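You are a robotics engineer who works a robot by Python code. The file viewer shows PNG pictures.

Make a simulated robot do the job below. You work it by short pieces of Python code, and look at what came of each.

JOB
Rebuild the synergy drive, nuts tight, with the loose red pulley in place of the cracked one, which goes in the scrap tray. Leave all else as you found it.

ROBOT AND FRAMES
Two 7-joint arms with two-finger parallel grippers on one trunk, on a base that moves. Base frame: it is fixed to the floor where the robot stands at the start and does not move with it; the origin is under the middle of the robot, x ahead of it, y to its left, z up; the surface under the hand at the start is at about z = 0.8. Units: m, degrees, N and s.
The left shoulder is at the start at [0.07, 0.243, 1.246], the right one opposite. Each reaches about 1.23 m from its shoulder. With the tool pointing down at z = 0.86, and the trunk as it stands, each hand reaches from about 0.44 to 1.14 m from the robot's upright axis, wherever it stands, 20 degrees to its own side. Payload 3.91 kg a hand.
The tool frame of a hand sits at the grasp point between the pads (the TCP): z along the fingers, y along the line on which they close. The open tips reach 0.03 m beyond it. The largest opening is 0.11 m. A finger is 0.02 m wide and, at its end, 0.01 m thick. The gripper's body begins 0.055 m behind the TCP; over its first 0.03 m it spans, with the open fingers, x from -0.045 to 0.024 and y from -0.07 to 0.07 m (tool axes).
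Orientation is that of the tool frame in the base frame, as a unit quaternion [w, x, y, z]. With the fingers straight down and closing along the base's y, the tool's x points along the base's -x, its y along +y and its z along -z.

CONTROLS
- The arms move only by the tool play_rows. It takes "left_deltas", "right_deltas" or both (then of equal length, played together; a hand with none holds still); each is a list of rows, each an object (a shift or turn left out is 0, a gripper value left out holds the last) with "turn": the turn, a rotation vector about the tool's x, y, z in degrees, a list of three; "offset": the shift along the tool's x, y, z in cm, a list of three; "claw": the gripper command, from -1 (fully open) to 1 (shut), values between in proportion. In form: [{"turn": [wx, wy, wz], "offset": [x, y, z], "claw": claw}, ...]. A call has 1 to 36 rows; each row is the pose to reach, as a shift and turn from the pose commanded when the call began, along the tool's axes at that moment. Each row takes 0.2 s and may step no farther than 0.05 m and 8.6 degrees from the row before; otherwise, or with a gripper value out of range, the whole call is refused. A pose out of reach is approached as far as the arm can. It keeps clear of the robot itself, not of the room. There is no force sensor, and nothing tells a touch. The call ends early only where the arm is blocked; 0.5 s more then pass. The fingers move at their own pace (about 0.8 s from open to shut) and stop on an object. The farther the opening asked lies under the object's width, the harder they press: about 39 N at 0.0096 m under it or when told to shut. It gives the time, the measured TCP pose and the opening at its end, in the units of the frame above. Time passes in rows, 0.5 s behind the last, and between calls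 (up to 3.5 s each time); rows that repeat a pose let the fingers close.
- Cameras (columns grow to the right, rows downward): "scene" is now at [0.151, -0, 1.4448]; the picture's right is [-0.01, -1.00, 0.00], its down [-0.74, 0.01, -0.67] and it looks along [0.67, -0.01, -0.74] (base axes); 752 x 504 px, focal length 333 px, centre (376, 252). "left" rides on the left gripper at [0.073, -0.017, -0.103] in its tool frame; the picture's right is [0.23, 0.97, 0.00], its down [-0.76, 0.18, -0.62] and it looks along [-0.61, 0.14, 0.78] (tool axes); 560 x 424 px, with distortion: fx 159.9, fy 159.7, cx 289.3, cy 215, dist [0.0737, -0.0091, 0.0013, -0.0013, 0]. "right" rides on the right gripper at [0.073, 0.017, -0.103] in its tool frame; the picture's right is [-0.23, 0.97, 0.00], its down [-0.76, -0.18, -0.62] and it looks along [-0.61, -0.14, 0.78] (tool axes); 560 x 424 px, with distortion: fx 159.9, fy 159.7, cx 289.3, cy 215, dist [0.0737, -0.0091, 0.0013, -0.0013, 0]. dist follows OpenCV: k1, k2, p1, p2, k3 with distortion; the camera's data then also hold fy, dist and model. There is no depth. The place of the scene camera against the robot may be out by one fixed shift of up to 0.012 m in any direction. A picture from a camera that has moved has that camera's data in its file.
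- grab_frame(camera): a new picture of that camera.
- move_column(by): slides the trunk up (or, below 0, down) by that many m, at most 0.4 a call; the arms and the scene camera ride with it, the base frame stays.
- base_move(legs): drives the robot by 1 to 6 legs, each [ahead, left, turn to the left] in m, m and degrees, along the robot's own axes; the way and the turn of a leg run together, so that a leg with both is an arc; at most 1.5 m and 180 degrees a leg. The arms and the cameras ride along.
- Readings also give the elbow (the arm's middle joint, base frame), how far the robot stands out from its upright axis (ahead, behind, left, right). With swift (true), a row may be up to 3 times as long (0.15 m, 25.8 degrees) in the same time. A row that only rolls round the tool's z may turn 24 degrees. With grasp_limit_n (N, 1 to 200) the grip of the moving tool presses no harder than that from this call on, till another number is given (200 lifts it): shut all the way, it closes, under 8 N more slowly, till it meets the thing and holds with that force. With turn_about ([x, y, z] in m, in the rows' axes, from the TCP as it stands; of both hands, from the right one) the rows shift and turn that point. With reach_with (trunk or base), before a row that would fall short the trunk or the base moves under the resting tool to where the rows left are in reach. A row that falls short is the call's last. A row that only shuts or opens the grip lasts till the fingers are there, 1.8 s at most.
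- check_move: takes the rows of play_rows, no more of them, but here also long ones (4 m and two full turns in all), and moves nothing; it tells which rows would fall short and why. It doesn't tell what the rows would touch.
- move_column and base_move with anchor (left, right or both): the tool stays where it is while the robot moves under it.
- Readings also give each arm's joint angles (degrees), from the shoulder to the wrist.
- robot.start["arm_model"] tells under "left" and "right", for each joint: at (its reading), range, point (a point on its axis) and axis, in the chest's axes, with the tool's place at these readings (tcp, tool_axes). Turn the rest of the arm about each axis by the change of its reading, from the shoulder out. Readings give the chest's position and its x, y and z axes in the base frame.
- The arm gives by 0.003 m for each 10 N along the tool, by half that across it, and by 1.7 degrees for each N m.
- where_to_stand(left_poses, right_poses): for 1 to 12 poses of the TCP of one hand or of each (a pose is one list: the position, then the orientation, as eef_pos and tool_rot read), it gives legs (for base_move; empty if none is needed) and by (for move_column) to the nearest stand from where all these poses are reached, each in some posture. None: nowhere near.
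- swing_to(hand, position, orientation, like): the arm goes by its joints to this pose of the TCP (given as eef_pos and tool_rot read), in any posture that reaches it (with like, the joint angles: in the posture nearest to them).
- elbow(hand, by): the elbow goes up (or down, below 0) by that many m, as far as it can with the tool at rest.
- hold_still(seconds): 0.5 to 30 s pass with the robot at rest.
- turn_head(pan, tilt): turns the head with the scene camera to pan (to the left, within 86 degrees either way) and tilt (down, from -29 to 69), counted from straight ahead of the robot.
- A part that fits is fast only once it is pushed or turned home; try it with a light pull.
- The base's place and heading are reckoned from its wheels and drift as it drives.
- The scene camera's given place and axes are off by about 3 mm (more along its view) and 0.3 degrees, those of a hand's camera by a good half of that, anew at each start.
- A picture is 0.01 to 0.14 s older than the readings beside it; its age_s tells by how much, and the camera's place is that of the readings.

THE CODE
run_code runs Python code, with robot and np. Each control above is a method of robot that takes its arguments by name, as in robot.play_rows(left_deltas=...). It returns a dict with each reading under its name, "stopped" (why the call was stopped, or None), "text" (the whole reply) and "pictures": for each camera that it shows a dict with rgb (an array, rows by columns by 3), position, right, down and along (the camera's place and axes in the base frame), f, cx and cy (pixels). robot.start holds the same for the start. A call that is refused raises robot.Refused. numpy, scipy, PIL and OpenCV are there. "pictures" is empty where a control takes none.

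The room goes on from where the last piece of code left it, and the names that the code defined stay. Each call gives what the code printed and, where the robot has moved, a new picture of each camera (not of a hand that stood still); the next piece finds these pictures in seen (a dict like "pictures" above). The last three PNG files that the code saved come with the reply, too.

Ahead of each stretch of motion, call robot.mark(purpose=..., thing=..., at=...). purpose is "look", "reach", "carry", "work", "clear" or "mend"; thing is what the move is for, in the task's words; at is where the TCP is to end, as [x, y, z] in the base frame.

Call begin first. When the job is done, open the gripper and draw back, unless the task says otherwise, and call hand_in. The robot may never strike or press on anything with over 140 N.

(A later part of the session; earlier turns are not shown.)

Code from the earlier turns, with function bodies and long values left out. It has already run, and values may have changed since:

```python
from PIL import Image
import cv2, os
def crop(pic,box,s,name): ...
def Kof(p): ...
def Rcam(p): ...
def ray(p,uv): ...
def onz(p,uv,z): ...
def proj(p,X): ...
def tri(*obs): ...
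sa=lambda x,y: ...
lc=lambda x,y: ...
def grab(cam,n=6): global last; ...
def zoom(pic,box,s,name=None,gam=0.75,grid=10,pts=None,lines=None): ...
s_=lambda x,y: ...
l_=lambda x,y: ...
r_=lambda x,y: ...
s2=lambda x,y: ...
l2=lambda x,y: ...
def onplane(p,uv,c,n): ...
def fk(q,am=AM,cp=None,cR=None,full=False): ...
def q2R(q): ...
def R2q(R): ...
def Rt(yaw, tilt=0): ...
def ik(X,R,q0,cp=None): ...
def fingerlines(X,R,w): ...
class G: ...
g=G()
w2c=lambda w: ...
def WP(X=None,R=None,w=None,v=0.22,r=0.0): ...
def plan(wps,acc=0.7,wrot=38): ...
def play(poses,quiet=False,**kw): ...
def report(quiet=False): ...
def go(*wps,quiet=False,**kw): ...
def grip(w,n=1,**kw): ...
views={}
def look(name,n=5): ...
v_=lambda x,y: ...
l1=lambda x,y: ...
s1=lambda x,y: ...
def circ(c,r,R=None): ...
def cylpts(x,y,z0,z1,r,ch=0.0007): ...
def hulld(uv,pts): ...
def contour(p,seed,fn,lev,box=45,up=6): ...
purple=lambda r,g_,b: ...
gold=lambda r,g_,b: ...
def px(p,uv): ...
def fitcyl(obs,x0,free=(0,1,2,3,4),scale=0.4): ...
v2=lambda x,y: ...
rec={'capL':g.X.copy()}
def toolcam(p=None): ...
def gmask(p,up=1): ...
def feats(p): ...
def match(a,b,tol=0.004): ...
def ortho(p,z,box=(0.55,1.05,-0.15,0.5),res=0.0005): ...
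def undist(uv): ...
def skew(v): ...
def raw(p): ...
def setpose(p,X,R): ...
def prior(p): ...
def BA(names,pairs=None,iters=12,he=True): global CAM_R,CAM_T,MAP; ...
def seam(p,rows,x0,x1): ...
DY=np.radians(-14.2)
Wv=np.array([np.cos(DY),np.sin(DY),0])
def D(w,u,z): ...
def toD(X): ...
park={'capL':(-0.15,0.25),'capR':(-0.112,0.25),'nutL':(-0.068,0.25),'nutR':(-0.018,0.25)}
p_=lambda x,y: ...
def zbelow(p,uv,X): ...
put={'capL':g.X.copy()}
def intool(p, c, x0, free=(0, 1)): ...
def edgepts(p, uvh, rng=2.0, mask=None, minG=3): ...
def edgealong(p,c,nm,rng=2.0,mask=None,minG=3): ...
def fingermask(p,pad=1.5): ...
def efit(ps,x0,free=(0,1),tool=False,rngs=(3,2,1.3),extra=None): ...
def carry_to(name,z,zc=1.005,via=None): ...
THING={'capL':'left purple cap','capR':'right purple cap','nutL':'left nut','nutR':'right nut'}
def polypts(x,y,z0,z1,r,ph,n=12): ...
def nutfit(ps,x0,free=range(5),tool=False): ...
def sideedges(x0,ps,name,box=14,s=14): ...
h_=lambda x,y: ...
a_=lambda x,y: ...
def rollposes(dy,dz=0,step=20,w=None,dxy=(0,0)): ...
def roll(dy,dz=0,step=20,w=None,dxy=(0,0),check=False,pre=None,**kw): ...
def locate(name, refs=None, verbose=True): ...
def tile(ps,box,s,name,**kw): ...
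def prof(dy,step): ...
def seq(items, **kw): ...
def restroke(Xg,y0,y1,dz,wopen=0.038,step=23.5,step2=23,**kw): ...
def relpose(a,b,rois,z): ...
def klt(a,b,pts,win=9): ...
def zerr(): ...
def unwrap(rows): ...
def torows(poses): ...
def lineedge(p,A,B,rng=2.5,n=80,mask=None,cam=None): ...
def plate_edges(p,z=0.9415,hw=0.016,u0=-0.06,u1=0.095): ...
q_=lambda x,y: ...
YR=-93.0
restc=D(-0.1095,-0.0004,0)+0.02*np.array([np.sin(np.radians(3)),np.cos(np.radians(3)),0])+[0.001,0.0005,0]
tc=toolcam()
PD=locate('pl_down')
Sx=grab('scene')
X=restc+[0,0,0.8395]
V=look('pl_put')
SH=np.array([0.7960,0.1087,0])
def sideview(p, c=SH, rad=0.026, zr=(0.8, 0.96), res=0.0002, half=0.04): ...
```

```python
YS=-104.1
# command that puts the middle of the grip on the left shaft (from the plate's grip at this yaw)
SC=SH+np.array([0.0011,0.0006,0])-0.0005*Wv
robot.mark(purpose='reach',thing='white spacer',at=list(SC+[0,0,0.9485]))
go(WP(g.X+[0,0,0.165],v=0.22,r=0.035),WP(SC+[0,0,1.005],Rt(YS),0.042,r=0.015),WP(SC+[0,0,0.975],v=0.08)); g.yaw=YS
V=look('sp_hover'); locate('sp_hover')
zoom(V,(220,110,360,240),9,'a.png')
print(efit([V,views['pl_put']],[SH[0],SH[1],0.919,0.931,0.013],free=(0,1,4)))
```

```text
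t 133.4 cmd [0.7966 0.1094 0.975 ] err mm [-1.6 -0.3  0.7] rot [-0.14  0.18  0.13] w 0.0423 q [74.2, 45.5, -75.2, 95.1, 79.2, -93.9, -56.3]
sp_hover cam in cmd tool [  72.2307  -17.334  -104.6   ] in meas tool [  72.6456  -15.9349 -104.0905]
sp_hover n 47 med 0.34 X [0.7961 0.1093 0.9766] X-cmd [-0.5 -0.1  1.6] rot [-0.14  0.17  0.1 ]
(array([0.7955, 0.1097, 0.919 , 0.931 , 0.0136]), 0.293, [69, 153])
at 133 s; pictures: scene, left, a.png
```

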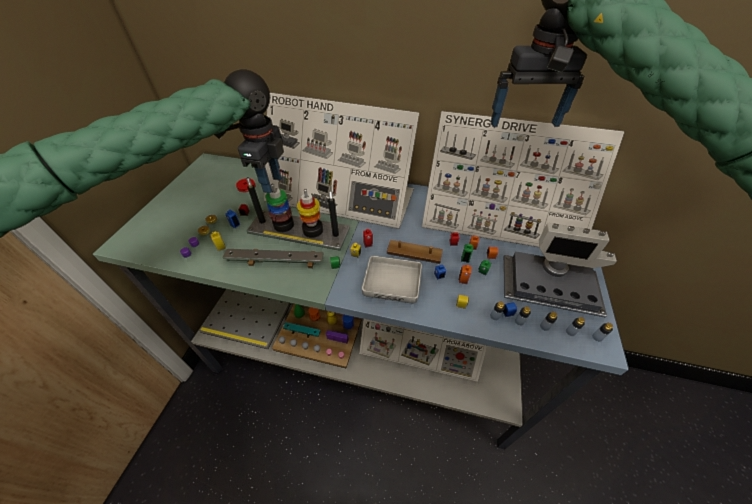

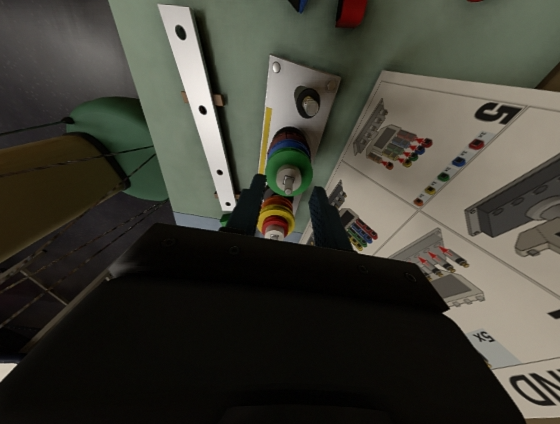

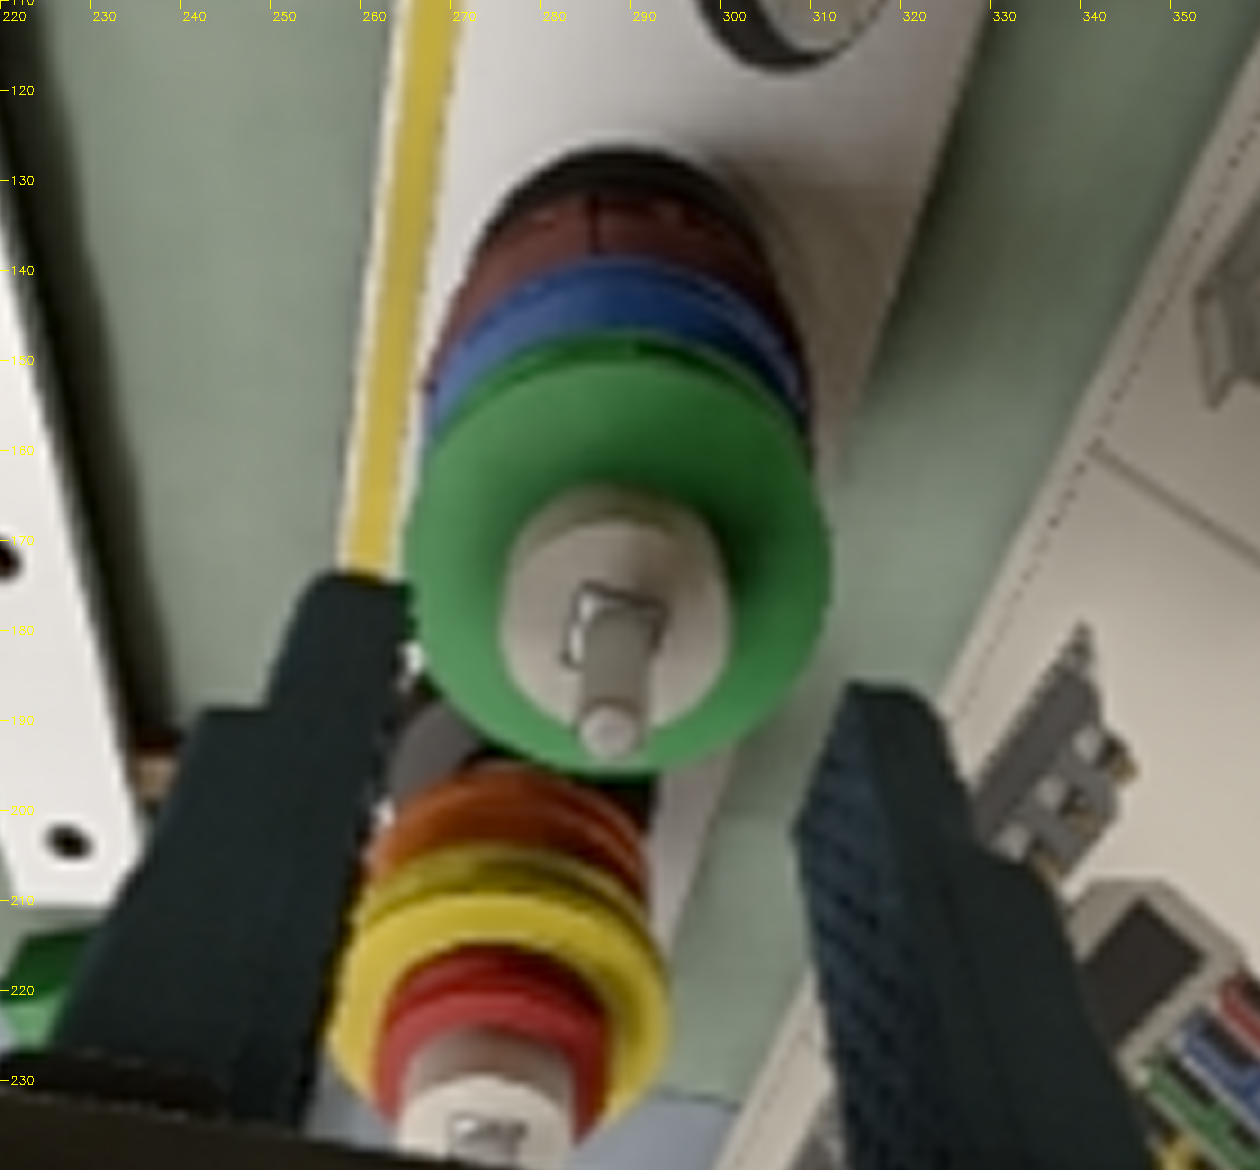

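```python
go(WP(SC+[0,0,0.9485]+[-0.0004,-0.0002,0],None,0.038,v=0.07))
V=look('sp_at'); locate('sp_at')
print(efit([V],[0,0,0.019,0.031,0.0135],free=(0,1),tool=True))
print(efit([V,views['sp_hover']],[SH[0],SH[1],0.919,0.931,0.0135],free=range(5)))
def plane(p,c,z,half=0.02,res=0.00005,gam=0.65,tool=False,ang=DY):
    # picture resampled on a level plane; up = drive's forward, left = drive's left
    t=np.arange(-half,half,res); A,B=np.meshgrid(-t,-t,indexing='ij')
    ex=np.array([np.cos(ang),np.sin(ang),0]); ey=np.array([-np.sin(ang),np.cos(ang),0])
    Pw=np.array([c[0],c[1],z])+A.reshape(-1,1)*ex+B.reshape(-1,1)*ey
    uv=proj(p,Pw).reshape(A.shape+(2,)).astype(np.float32)
    o=cv2.remap(np.asarray(p['rgb'],np.float32),uv[...,0],uv[...,1],cv2.INTER_CUBIC); o=(255*(np.clip(o,0,255)/255)**gam).astype(np.uint8).copy()
    n=len(t)
    for k in np.arange(-half,half,0.005):
        y=int(round((k+half)/res)); cv2.line(o,(0,y),(8,y),(255,255,0),1); cv2.line(o,(y,0),(y,8),(255,255,0),1)
    cv2.drawMarker(o,(n//2,n//2),(0,255,255),cv2.MARKER_CROSS,14,1)
    return o
def save(ims,name): Image.fromarray(np.hstack(ims)).save(name)
save([plane(views[n],SH,0.931,0.016) for n in('sp_hover','sp_at')],'a.png')
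```

```text
t 134.5 cmd [0.7962 0.1092 0.9485] err mm [-2.  -0.3  2.1] rot [-0.18 -0.14  0.04] w 0.0374 q [72.6, 45.4, -75.7, 94.9, 77.6, -92.1, -56.4]
sp_at cam in cmd tool [  71.2843  -17.818  -105.8   ] in meas tool [  71.8439  -15.563  -103.9268]
sp_at n 48 med 0.31 X [0.7948 0.1093 0.9507] X-cmd [-1.4  0.   2.2] rot [-0.15 -0.16  0.09]
(array([0.0003, 0.0009, 0.019 , 0.031 , 0.0135]), 0.236, [107])
(array([0.7964, 0.1089, 0.9182, 0.9313, 0.0129]), 0.1, [116, 103])
at 135 s; pictures: scene, left, a.png
```

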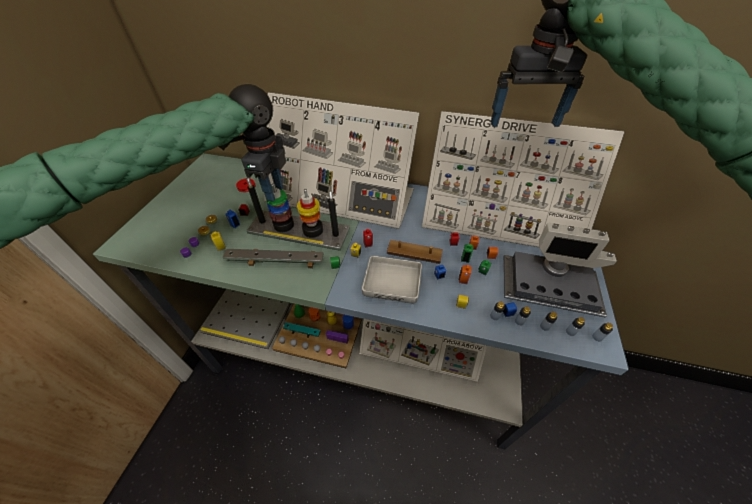

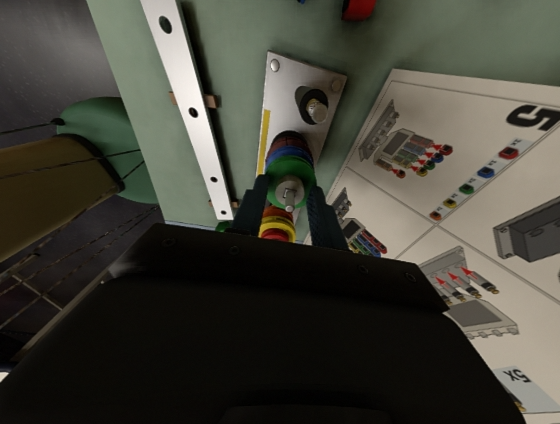

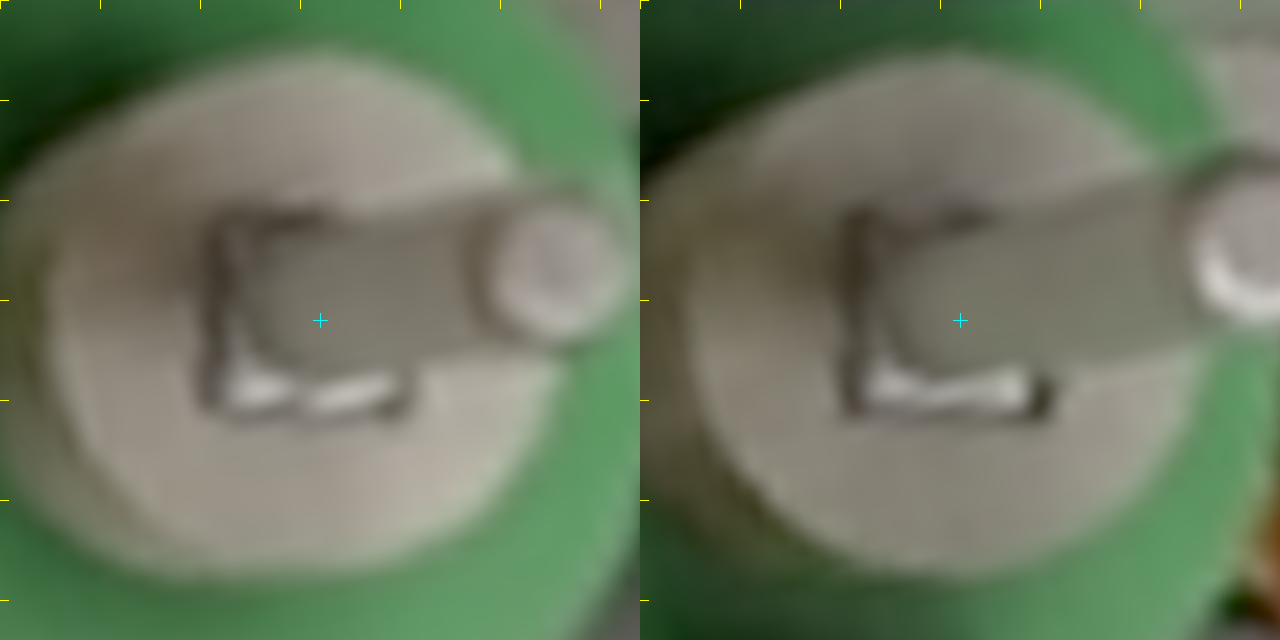

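```python
THING.update(sp='white spacer',green='green pulley',orange='orange pulley',blue='blue pulley',yellow='yellow pulley',red='loose red pulley',crack='cracked pulley',plate='top plate')
def pulloff(name,zbot,w=0.0):
    robot.mark(purpose='work',thing=THING[name],at=list(g.X+[0,0,0.962-zbot]))
    grip(w); look(name+'_grip'); locate(name+'_grip'); rec[name]=g.X.copy()
    go(WP(g.X+[0,0,0.962-zbot],v=0.06))
    V=look(name+'_up'); locate(name+'_up'); return V
V=pulloff('sp',0.918)
print(efit([V],[0,0,0.0194,0.0325,0.013],free=(0,1),tool=True))
print(efit([V],[SH[0],SH[1],0.9045,0.918,0.025],free=(0,1,4),extra=lambda p,e:hulld(proj(toolcam(),cylpts(0,0,0.0194,0.0325,0.0145)),e)>1))
tile(['sp_grip','sp_up'],(250,125,330,225),8.5,'a.png')
```

```text
t 135.3 cmd [0.7962 0.1092 0.9485] err mm [-1.2 -0.7  1.2] rot [-0.18 -0.14  0.04] w 0.0243 q [72.5, 45.4, -75.7, 94.9, 77.6, -92.1, -56.4]
sp_grip cam in cmd tool [  71.9149  -17.7702 -105.9   ] in meas tool [  72.6658  -16.3848 -104.9314]
sp_grip n 48 med 0.33 X [0.7954 0.1091 0.9501] X-cmd [-0.8 -0.2  1.6] rot [-0.16 -0.15  0.13]
t 136.8 cmd [0.7962 0.1092 0.9925] err mm [-1.9 -1.7  1.8] rot [-0.09 -0.07  0.04] w 0.0241 q [75.4, 45.7, -75.1, 95.6, 79.9, -94.7, -55.9]
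sp_up cam in cmd tool [  71.1395  -17.163  -105.8   ] in meas tool [  73.16    -15.5085 -104.1147]
sp_up n 55 med 0.31 X [0.7949 0.1084 0.9944] X-cmd [-1.4 -0.8  1.9] rot [-0.09 -0.08  0.16]
(array([-0.0001,  0.0006,  0.0194,  0.0325,  0.013 ]), 0.088, [61])
(array([0.7962, 0.1084, 0.9045, 0.918 , 0.026 ]), 0.111, [120])
at 137 s; pictures: scene, left, a.png
```

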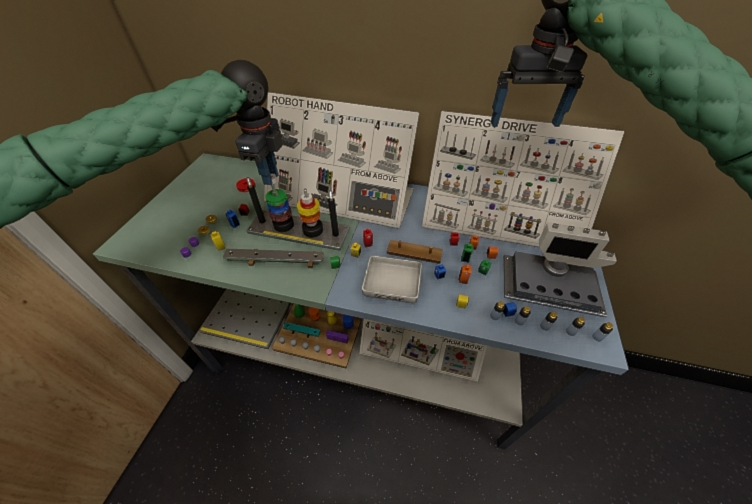

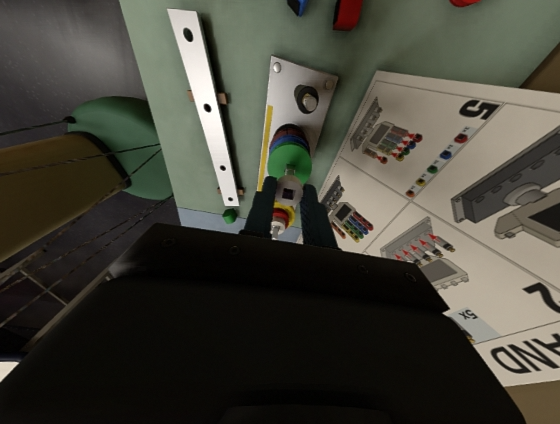

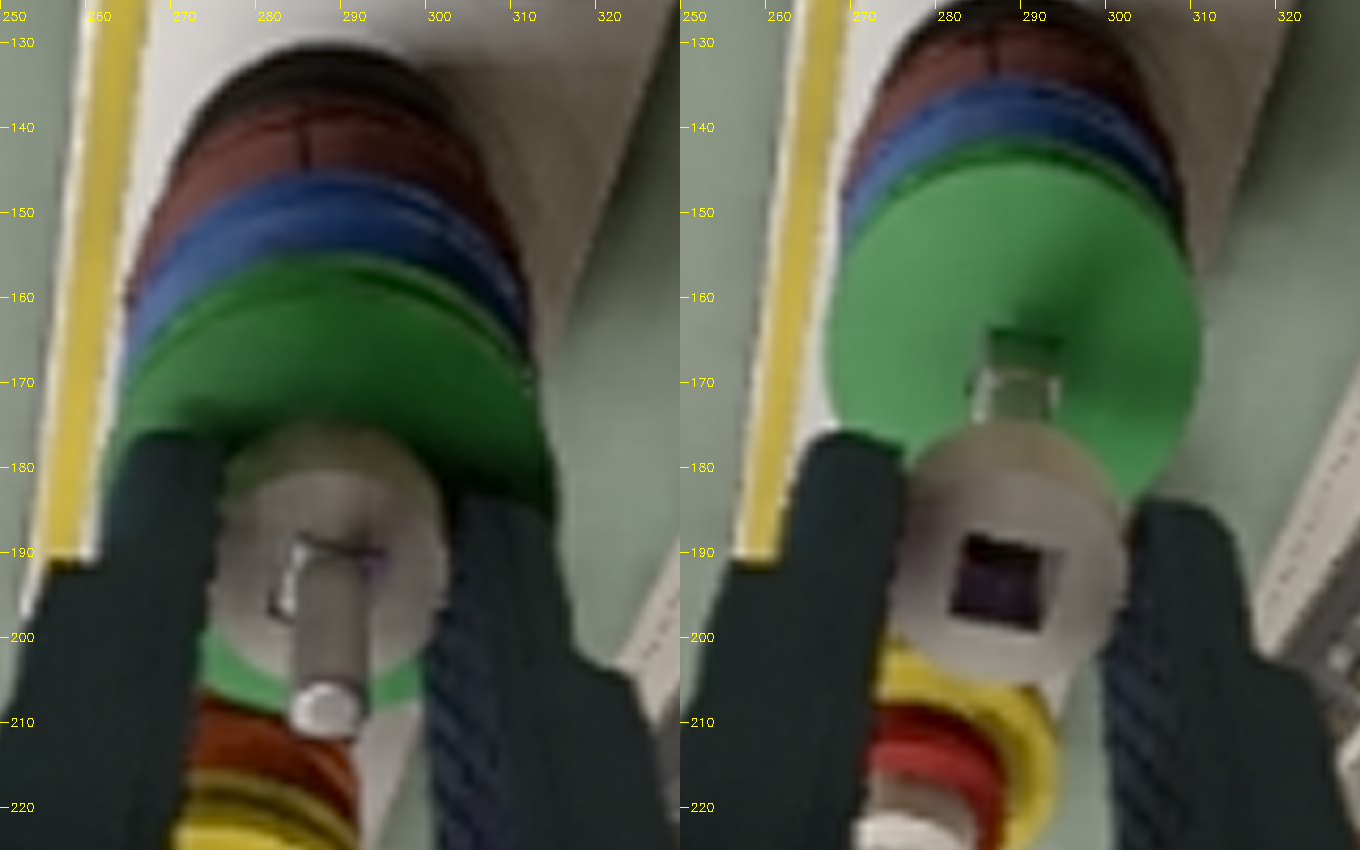

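```python
park.update(sp=(-0.13,0.30),green=(-0.05,0.315),orange=(0.047,0.258),blue=(0.055,0.32))
def setdown(name,z,wopen,zc=1.008):
    w,u=park[name]; tgt=D(w,u,z)
    robot.mark(purpose='carry',thing=THING[name],at=list(tgt))
    cur=toD(g.X)
    go(WP(D(cur[0],cur[1]+0.012,zc),r=0.012,v=0.12),WP(D(w*0.6,0.195,zc),r=0.07),WP(D(w,u,z+0.07),r=0.04),WP(D(w,u,z+0.014),v=0.18),WP(tgt,v=0.04))
    look(name+'_down')
    robot.mark(purpose='clear',thing=THING[name],at=list(tgt))
    put[name]=g.X.copy(); grip(wopen); return look(name+'_put')
def toshaft(name,z,wopen,xy=None):
    tgt=(SC if xy is None else xy)*[1,1,0]+[0,0,z]
    robot.mark(purpose='reach',thing=THING[name],at=list(tgt))
    cur=toD(g.X)
    go(WP(g.X+[0,0,0.08],r=0.04),WP(D(cur[0]*0.6,0.19,1.005),r=0.07),WP(tgt*[1,1,0]+[0,0,1.005],None,wopen,r=0.025),WP(tgt+[0,0,0.02],v=0.15),WP(tgt,v=0.06))
    look(name+'_at'); return locate(name+'_at')
SC=SC+[-0.0002,-0.0003,0]
V=setdown('sp',0.8318,0.042)
print(efit([V],[0,0,0.0194,0.0325,0.013],free=(0,1),tool=True))
V=toshaft('green',0.934,0.066)
print(efit([V],[0,0,0.0175,0.031,0.026],free=(0,1),tool=True))
tile(['sp_put','green_at'],(235,135,345,235),6,'a.png')
```

```text
t 140.2 cmd [0.7326 0.3887 0.8318] err mm [-1.6 -0.2  1.6] rot [ 0.16 -0.02  0.13] w 0.0239 q [62.3, 64.9, -76.0, 91.1, 77.8, -78.6, -78.0]
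sp_down cam in cmd tool [  71.903   -16.9929 -106.5   ] in meas tool [  72.8305  -15.4    -104.6907]
t 141.0 cmd [0.7326 0.3887 0.8318] err mm [-1.6 -0.3  1.6] rot [0.09 0.07 0.13] w 0.0422 q [62.3, 64.8, -76.0, 91.1, 77.8, -78.7, -78.1]
sp_put cam in cmd tool [  72.0243  -16.9203 -106.4   ] in meas tool [  72.8835  -15.4802 -104.6861]
(array([-0.0002,  0.0008,  0.0194,  0.0325,  0.013 ]), 0.101, [116])
t 144.8 cmd [0.7964 0.1091 0.934 ] err mm [ 0.2 -1.1  0.3] rot [0.25 0.05 0.04] w 0.0653 q [72.0, 45.1, -76.3, 94.3, 77.0, -91.5, -56.5]
green_at cam in cmd tool [  70.3893  -15.6342 -106.3   ] in meas tool [  71.8722  -16.2393 -105.6795]
green_at n 47 med 0.3 X [0.7961 0.1085 0.9345] X-cmd [-0.3 -0.6  0.5] rot [0.24 0.04 0.13]
(array([-0.0002,  0.0006,  0.0175,  0.031 ,  0.026 ]), 0.2, [216])
at 145 s; pictures: scene, left, a.png
```

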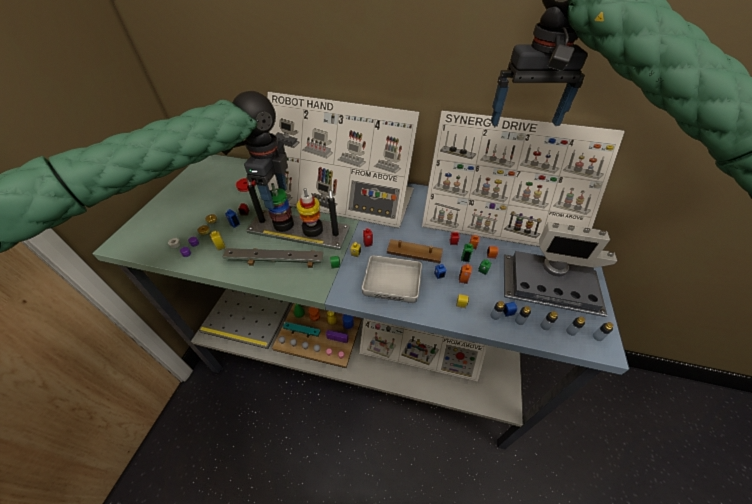

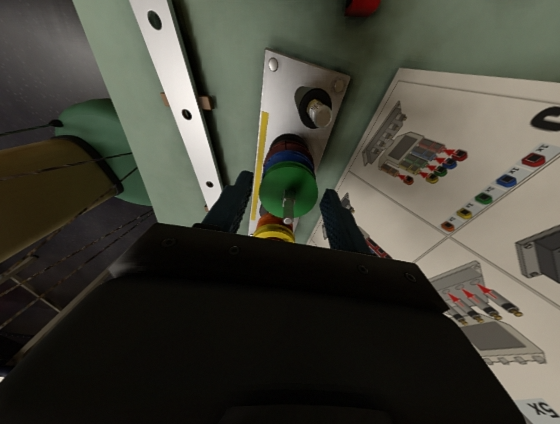

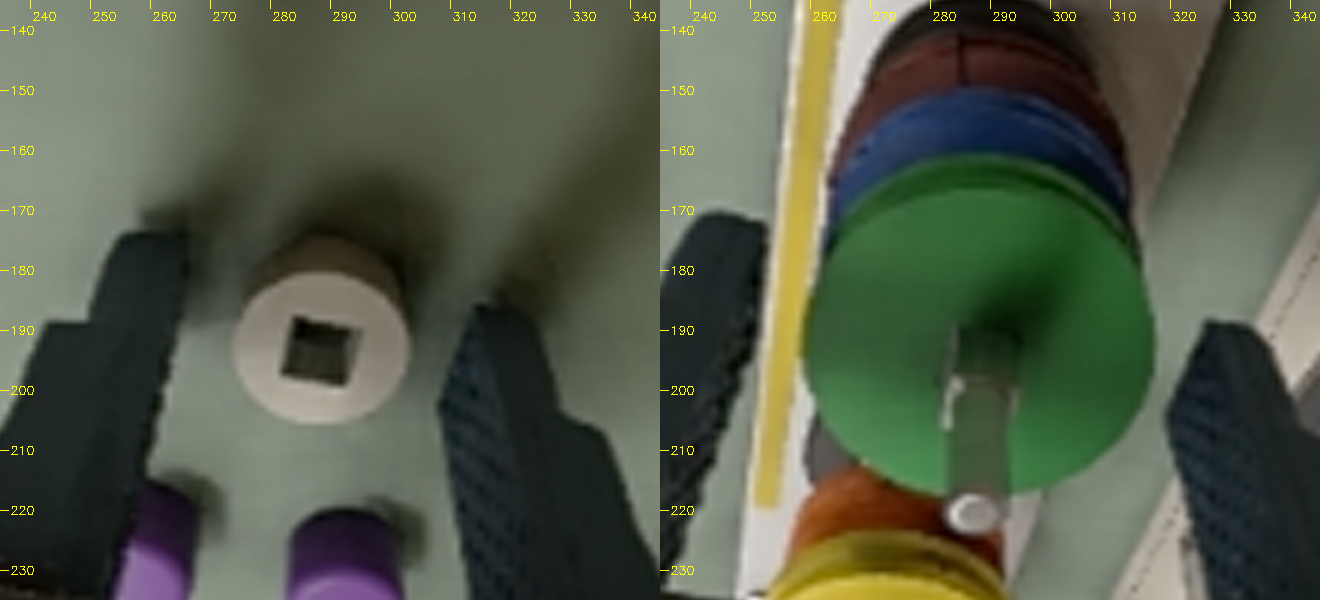

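```python
print(efit([views['green_at'],views['sp_hover'],views['pl_put']],[SH[0],SH[1],0.9045,0.918,0.026],free=range(5)))
robot.mark(purpose='work',thing='green pulley',at=list(g.X+[0,0,0.058]))
play([(g.X+[0,0,0.0015],g.R,0.058)],quiet=True)
V=pulloff('green',0.9045)
print(efit([V],[0,0,0.0175,0.031,0.026],free=(0,1),tool=True))
print(efit([V],[0,0,0.0175,0.031,0.026],free=(0,1,2,3),tool=True))
tile(['green_grip','green_up'],(240,125,340,235),6.5,'a.png')
```

```text
(array([0.7965, 0.109 , 0.9055, 0.9187, 0.0259]), 0.197, [220, 174, 160])
t 146.6 cmd [0.7964 0.1091 0.9355] err mm [ 1.1 -1.   1. ] rot [0.29 0.37 0.13] w 0.0504 q [72.1, 45.0, -76.2, 94.3, 77.1, -91.8, -56.5]
green_grip cam in cmd tool [  70.6555  -16.2166 -106.4   ] in meas tool [  71.7755  -18.1467 -105.0264]
green_grip n 49 med 0.33 X [0.7962 0.1083 0.9365] X-cmd [-0.3 -0.9  1. ] rot [0.3  0.36 0.2 ]
t 148.3 cmd [0.7964 0.1091 0.993 ] err mm [-0.9 -0.8  2.6] rot [0.29 0.37 0.13] w 0.0504 q [75.6, 45.4, -75.0, 95.4, 80.0, -95.5, -55.9]
green_up cam in cmd tool [  71.7223  -16.4846 -107.    ] in meas tool [  73.1284  -16.4156 -104.0349]
green_up n 39 med 0.31 X [0.7953 0.1088 0.9951] X-cmd [-1.1 -0.3  2.1] rot [0.28 0.34 0.16]
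(array([0.0003, 0.0008, 0.0175, 0.031 , 0.026 ]), 0.112, [165])
(array([-0.0005,  0.0009,  0.0187,  0.0333,  0.026 ]), 0.098, [165])
at 148 s; pictures: scene, left, a.png
```

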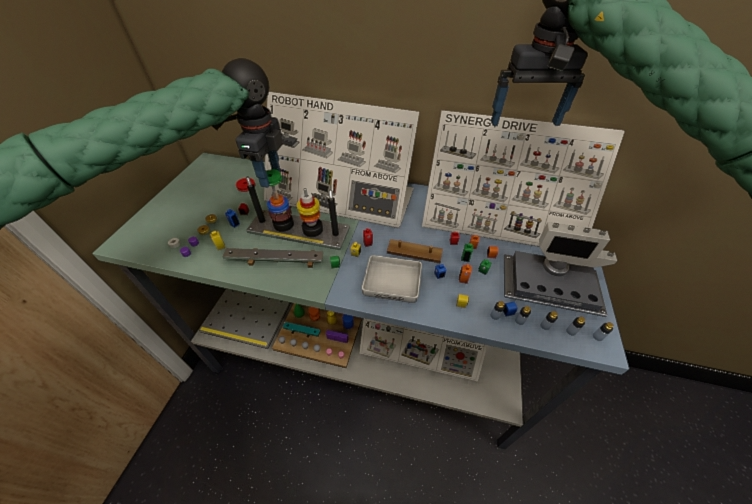

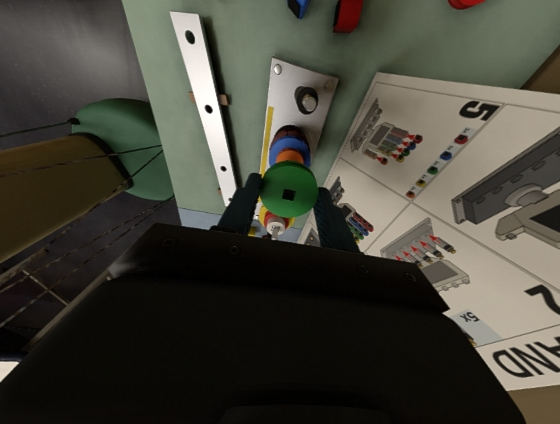

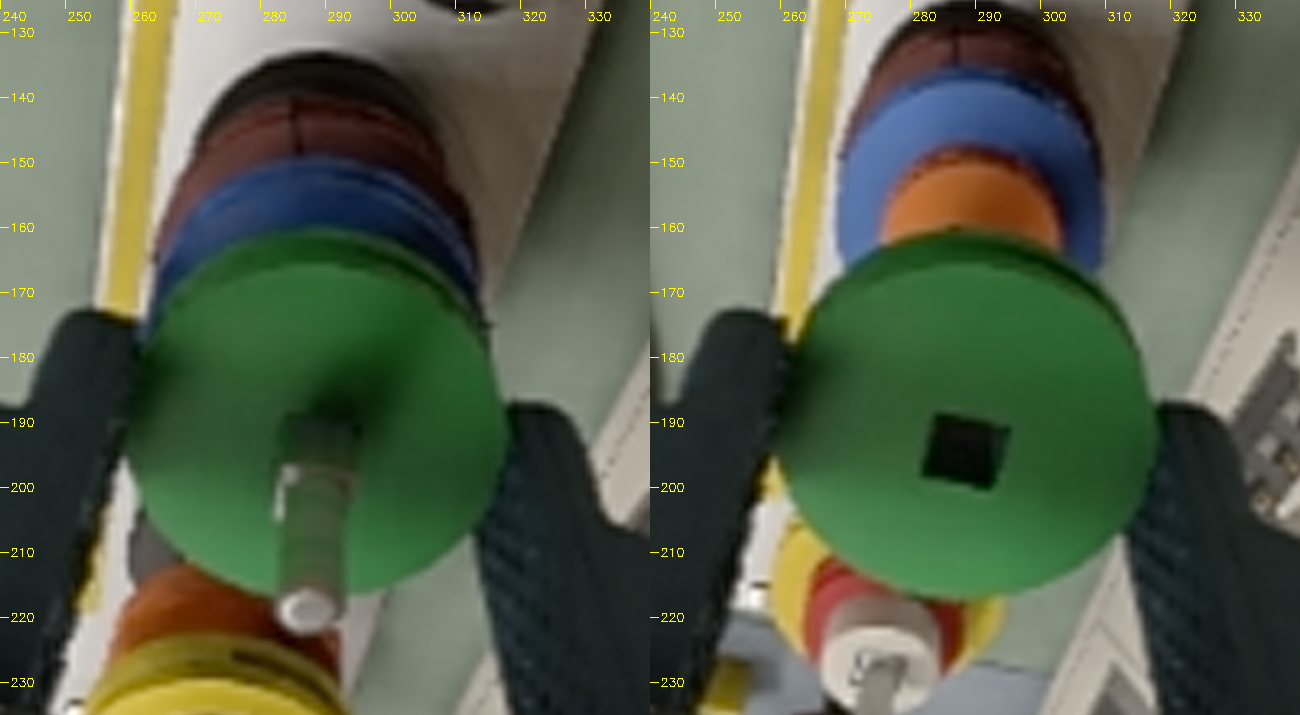

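```python
V=setdown('green',0.8312,0.064)
print(efit([V],[0,0,0.0178,0.0313,0.026],free=(0,1),tool=True))
V=toshaft('orange',0.922,0.05)
print(efit([V,views['green_up']],[SH[0],SH[1],0.8915,0.905,0.018],free=(0,1,3,4),extra=lambda p,e:(hulld(proj(toolcam(),cylpts(0,0,0.0175,0.031,0.027)),e)>1)|(p is not views['green_up'])))
print(efit([V],[0,0,0.018,0.0315,0.018],free=(0,1,4),tool=True))
tile(['green_put','orange_at'],(235,135,345,235),6,'a.png')
```

```text
t 151.1 cmd [0.8138 0.3836 0.8312] err mm [-2.1 -0.3  1.6] rot [0.   0.   0.04] w 0.0504 q [65.6, 56.9, -76.3, 78.7, 78.1, -80.2, -82.8]
green_down cam in cmd tool [  73.2095  -19.1102 -105.8   ] in meas tool [  74.0636  -17.1039 -104.2   ]
t 152.4 cmd [0.8138 0.3836 0.8312] err mm [-2.  -1.3  0.9] rot [-0.07  0.09  0.04] w 0.0644 q [65.6, 56.8, -76.2, 78.8, 78.1, -80.3, -82.7]
green_put cam in cmd tool [  71.3419  -19.1567 -105.4   ] in meas tool [  72.9769  -17.6203 -104.5936]
(array([0.0007, 0.0006, 0.0178, 0.0313, 0.026 ]), 0.104, [199])
t 155.6 cmd [0.7964 0.1091 0.922 ] err mm [-1.  -0.3  1.7] rot [-0.02 -0.16  0.04] w 0.0501 q [71.6, 45.2, -76.9, 94.3, 76.6, -90.4, -56.5]
orange_at cam in cmd tool [  71.4543  -17.5514 -105.4   ] in meas tool [  72.0624  -16.3025 -103.7212]
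orange_at n 47 med 0.39 X [0.7949 0.1089 0.9238] X-cmd [-1.5 -0.2  1.8] rot [ 0.02 -0.14  0.08]
(array([0.7963, 0.1084, 0.8915, 0.9044, 0.017 ]), 0.125, [139, 51])
(array([0.0005, 0.0013, 0.018 , 0.0315, 0.0168]), 0.104, [139])
at 156 s; pictures: scene, left, a.png
```

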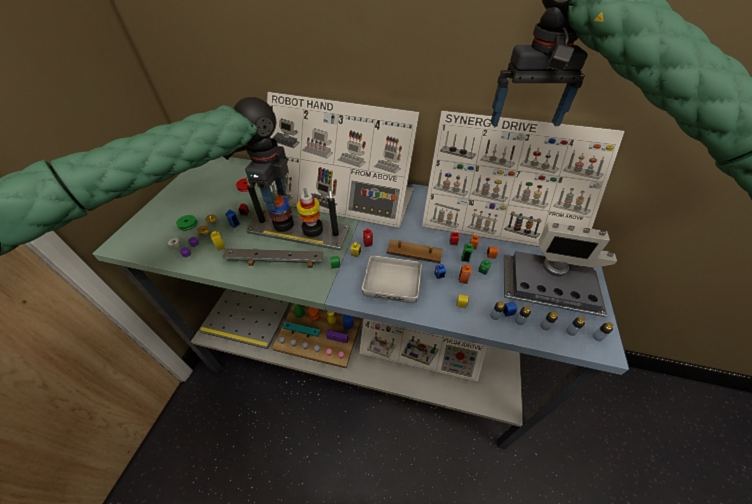

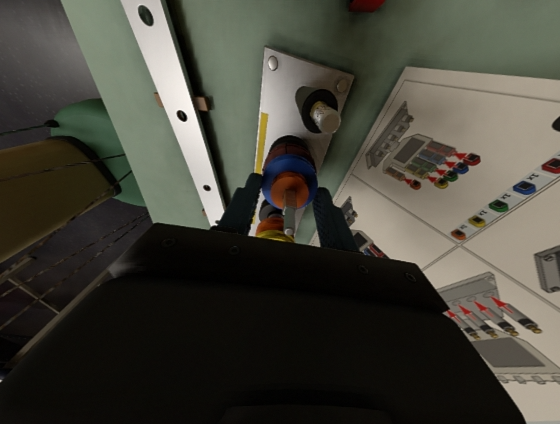

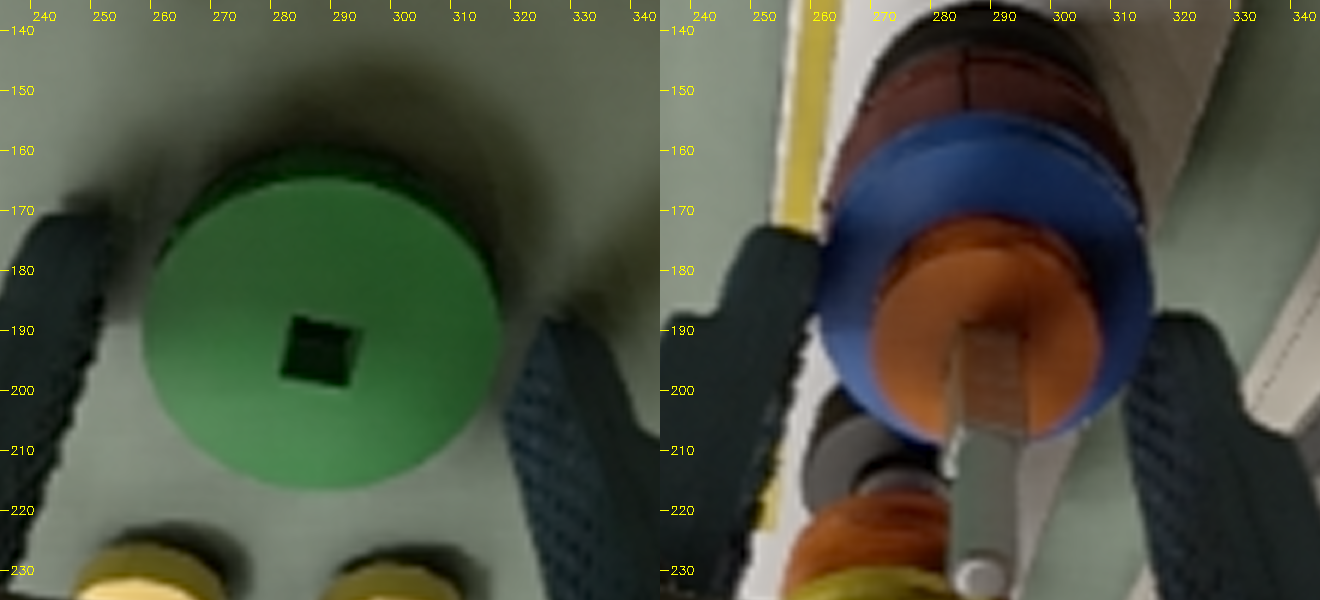

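```python
robot.mark(purpose='work',thing='orange pulley',at=list(g.X+[0,0,0.071]))
play([(g.X+g.R@[0,0.0004,0],g.R,0.042)],quiet=True)
V=pulloff('orange',0.891)
print(efit([V],[0,0,0.019,0.0328,0.017],free=(0,1),tool=True))
print('blue',efit([V,views['orange_at']],[SH[0],SH[1],0.8775,0.891,0.027],free=(0,1,3,4),extra=lambda p,e:(hulld(proj(toolcam(),cylpts(0,0,0.019,0.033,0.018)),e)>1)))
assert 0.029<g.r['left_gripper_width']<0.036
V=setdown('orange',0.8323,0.048)
print(efit([V],[0,0,0.019,0.0328,0.017],free=(0,1),tool=True))
V=toshaft('blue',0.908,0.068)
print(efit([V],[0,0,0.0185,0.032,0.027],free=(0,1,4),tool=True))
tile(['orange_up','orange_put','blue_at'],(245,145,335,235),5,'a.png')
```

```text
t 157.9 cmd [0.7968 0.109  0.922 ] err mm [-1.4 -1.   1.8] rot [0.   0.   0.04] w 0.0322 q [71.6, 45.1, -76.9, 94.1, 76.7, -90.5, -56.7]
orange_grip cam in cmd tool [  71.7462  -17.1999 -106.7   ] in meas tool [  73.0939  -16.0364 -104.9   ]
orange_grip n 48 med 0.35 X [0.7953 0.1095 0.9238] X-cmd [-1.5  0.5  1.8] rot [0.07 0.07 0.11]
t 159.7 cmd [0.7968 0.109  0.993 ] err mm [-0.2 -1.7  2.4] rot [0.   0.   0.04] w 0.0322 q [75.0, 45.4, -74.3, 95.4, 79.5, -95.5, -56.0]
orange_up cam in cmd tool [  70.2914  -16.8345 -106.1   ] in meas tool [  72.0263  -17.0061 -103.7   ]
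orange_up n 41 med 0.25 X [0.7961 0.1086 0.9947] X-cmd [-0.7 -0.4  1.7] rot [0.13 0.05 0.17]
(array([-0.0013,  0.0008,  0.019 ,  0.0328,  0.017 ]), 0.201, [89])
blue (array([0.796 , 0.1083, 0.8775, 0.8917, 0.0271]), 0.195, [98, 120])
t 162.4 cmd [0.8939 0.3046 0.8323] err mm [-1.2  0.5  0.8] rot [0.   0.   0.04] w 0.0322 q [68.7, 45.5, -76.7, 68.3, 76.7, -82.0, -82.1]
orange_down cam in cmd tool [  71.8442  -16.5543 -106.    ] in meas tool [  71.639   -15.2597 -105.2   ]
t 162.9 cmd [0.8939 0.3046 0.8323] err mm [-1.   0.7  0.4] rot [-0.07  0.09  0.04] w 0.0484 q [68.7, 45.5, -76.7, 68.2, 76.8, -82.1, -82.2]
orange_put cam in cmd tool [  72.1103  -17.1367 -105.9   ] in meas tool [  71.4965  -16.1172 -105.5931]
(array([-0.0012,  0.0008,  0.019 ,  0.0328,  0.017 ]), 0.097, [132])
t 166.1 cmd [0.7964 0.1091 0.908 ] err mm [-0.3 -2.3  0.8] rot [-0.07  0.09  0.13] w 0.0684 q [70.6, 44.9, -77.1, 93.6, 76.2, -89.5, -56.8]
blue_at cam in cmd tool [  70.8972  -16.8959 -104.5   ] in meas tool [  73.1024  -17.1159 -103.7943]
blue_at n 38 med 0.38 X [0.7953 0.1077 0.9084] X-cmd [-1.1 -1.4  0.4] rot [-0.07  0.15  0.21]
(array([-0.0002,  0.0009,  0.0185,  0.032 ,  0.0276]), 0.111, [233])
at 166 s; pictures: scene, left, a.png
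```

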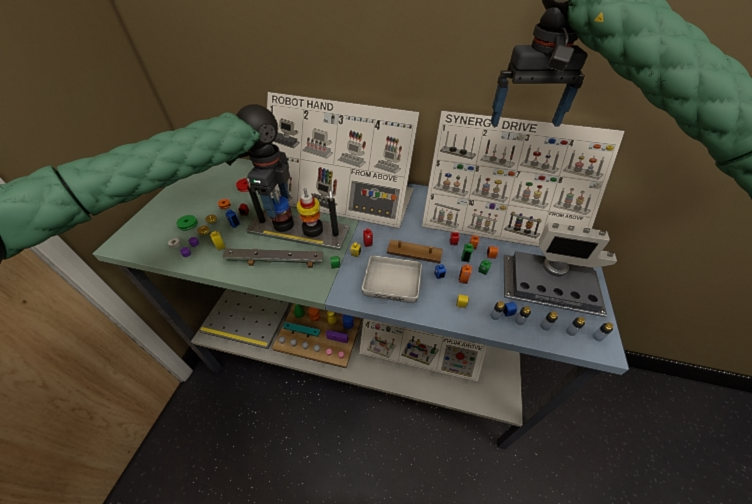

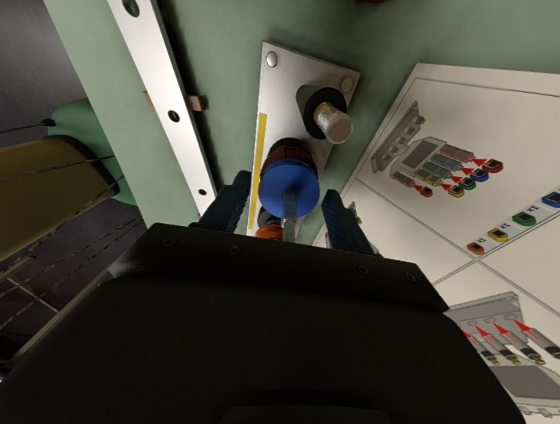

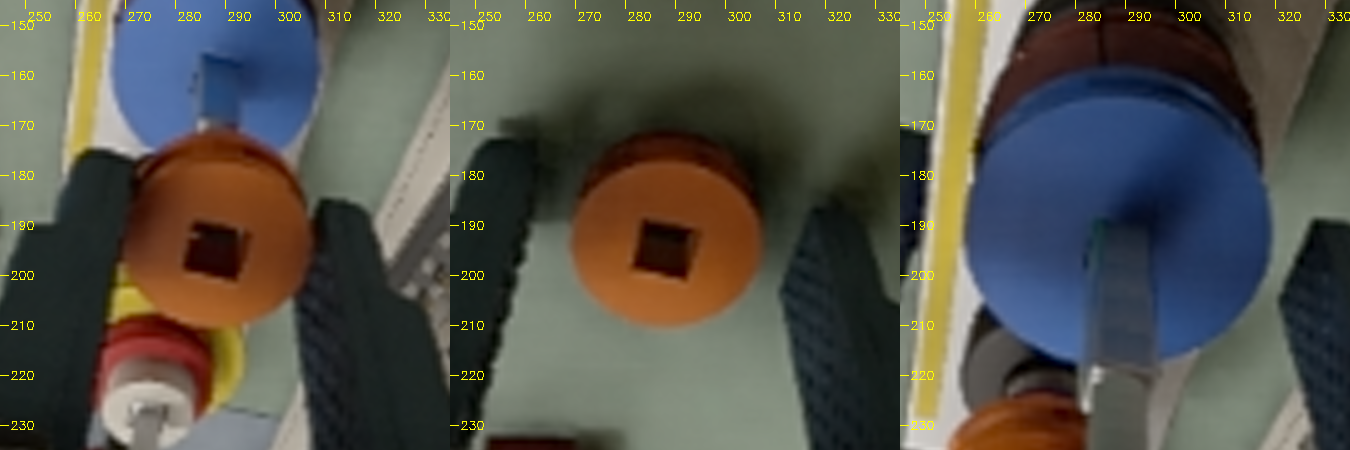

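```python
robot.mark(purpose='work',thing='blue pulley',at=list(g.X+[0,0,0.085]))
play([(g.X+[0,0,0.001]+g.R@[0,0.0002,0],g.R,0.061)],quiet=True)
V=pulloff('blue',0.8778)
print(efit([V],[0,0,0.018,0.0315,0.0273],free=(0,1),tool=True))
assert 0.049<g.r['left_gripper_width']<0.057
V=setdown('blue',0.8315,0.067)
print(efit([V],[0,0,0.018,0.0315,0.0273],free=(0,1),tool=True))
tile(['blue_up','blue_put'],(235,125,345,235),6,'a.png')
zoom(V,(300,140,480,300),6,'b.png')
```

```text
t 167.9 cmd [0.7966 0.1091 0.909 ] err mm [-1.2 -0.6  1.6] rot [-0.07  0.09  0.13] w 0.0523 q [70.7, 45.0, -77.0, 93.7, 76.1, -89.5, -56.7]
blue_grip cam in cmd tool [  70.7262  -18.1872 -105.    ] in meas tool [  71.4536  -17.1175 -103.4917]
blue_grip n 43 med 0.3 X [0.7953 0.1086 0.9103] X-cmd [-1.3 -0.5  1.3] rot [-0.11 -0.    0.15]
t 169.9 cmd [0.7966 0.1091 0.9932] err mm [-0.9 -0.9  0.7] rot [-0.09 -0.07  0.13] w 0.0523 q [75.2, 45.6, -74.8, 95.6, 79.7, -94.9, -55.9]
blue_up cam in cmd tool [  72.4476  -18.7227 -104.7   ] in meas tool [  73.4298  -17.7212 -104.1186]
blue_up n 36 med 0.33 X [0.7958 0.1095 0.9939] X-cmd [-0.8  0.5  0.7] rot [-0.06 -0.06  0.2 ]
(array([-0.    ,  0.001 ,  0.018 ,  0.0315,  0.0273]), 0.202, [175])
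t 173.0 cmd [0.9168 0.3627 0.8315] err mm [-2.6 -1.5  1.8] rot [-0.09 -0.07  0.13] w 0.0523 q [69.1, 44.7, -75.4, 60.0, 77.4, -81.7, -89.7]
blue_down cam in cmd tool [  73.0929  -19.6154 -105.2   ] in meas tool [  75.1276  -17.1138 -103.5197]
t 173.6 cmd [0.9168 0.3627 0.8315] err mm [-2.3 -1.9  1.7] rot [-0.23  0.11  0.13] w 0.0676 q [69.2, 44.7, -75.4, 59.9, 77.4, -81.7, -89.7]
blue_put cam in cmd tool [  72.8994  -19.1543 -105.1   ] in meas tool [  74.9223  -17.2958 -103.714 ]
(array([0.0004, 0.0007, 0.018 , 0.0315, 0.0273]), 0.219, [209])
at 174 s; pictures: scene, left, a.png, b.png
```

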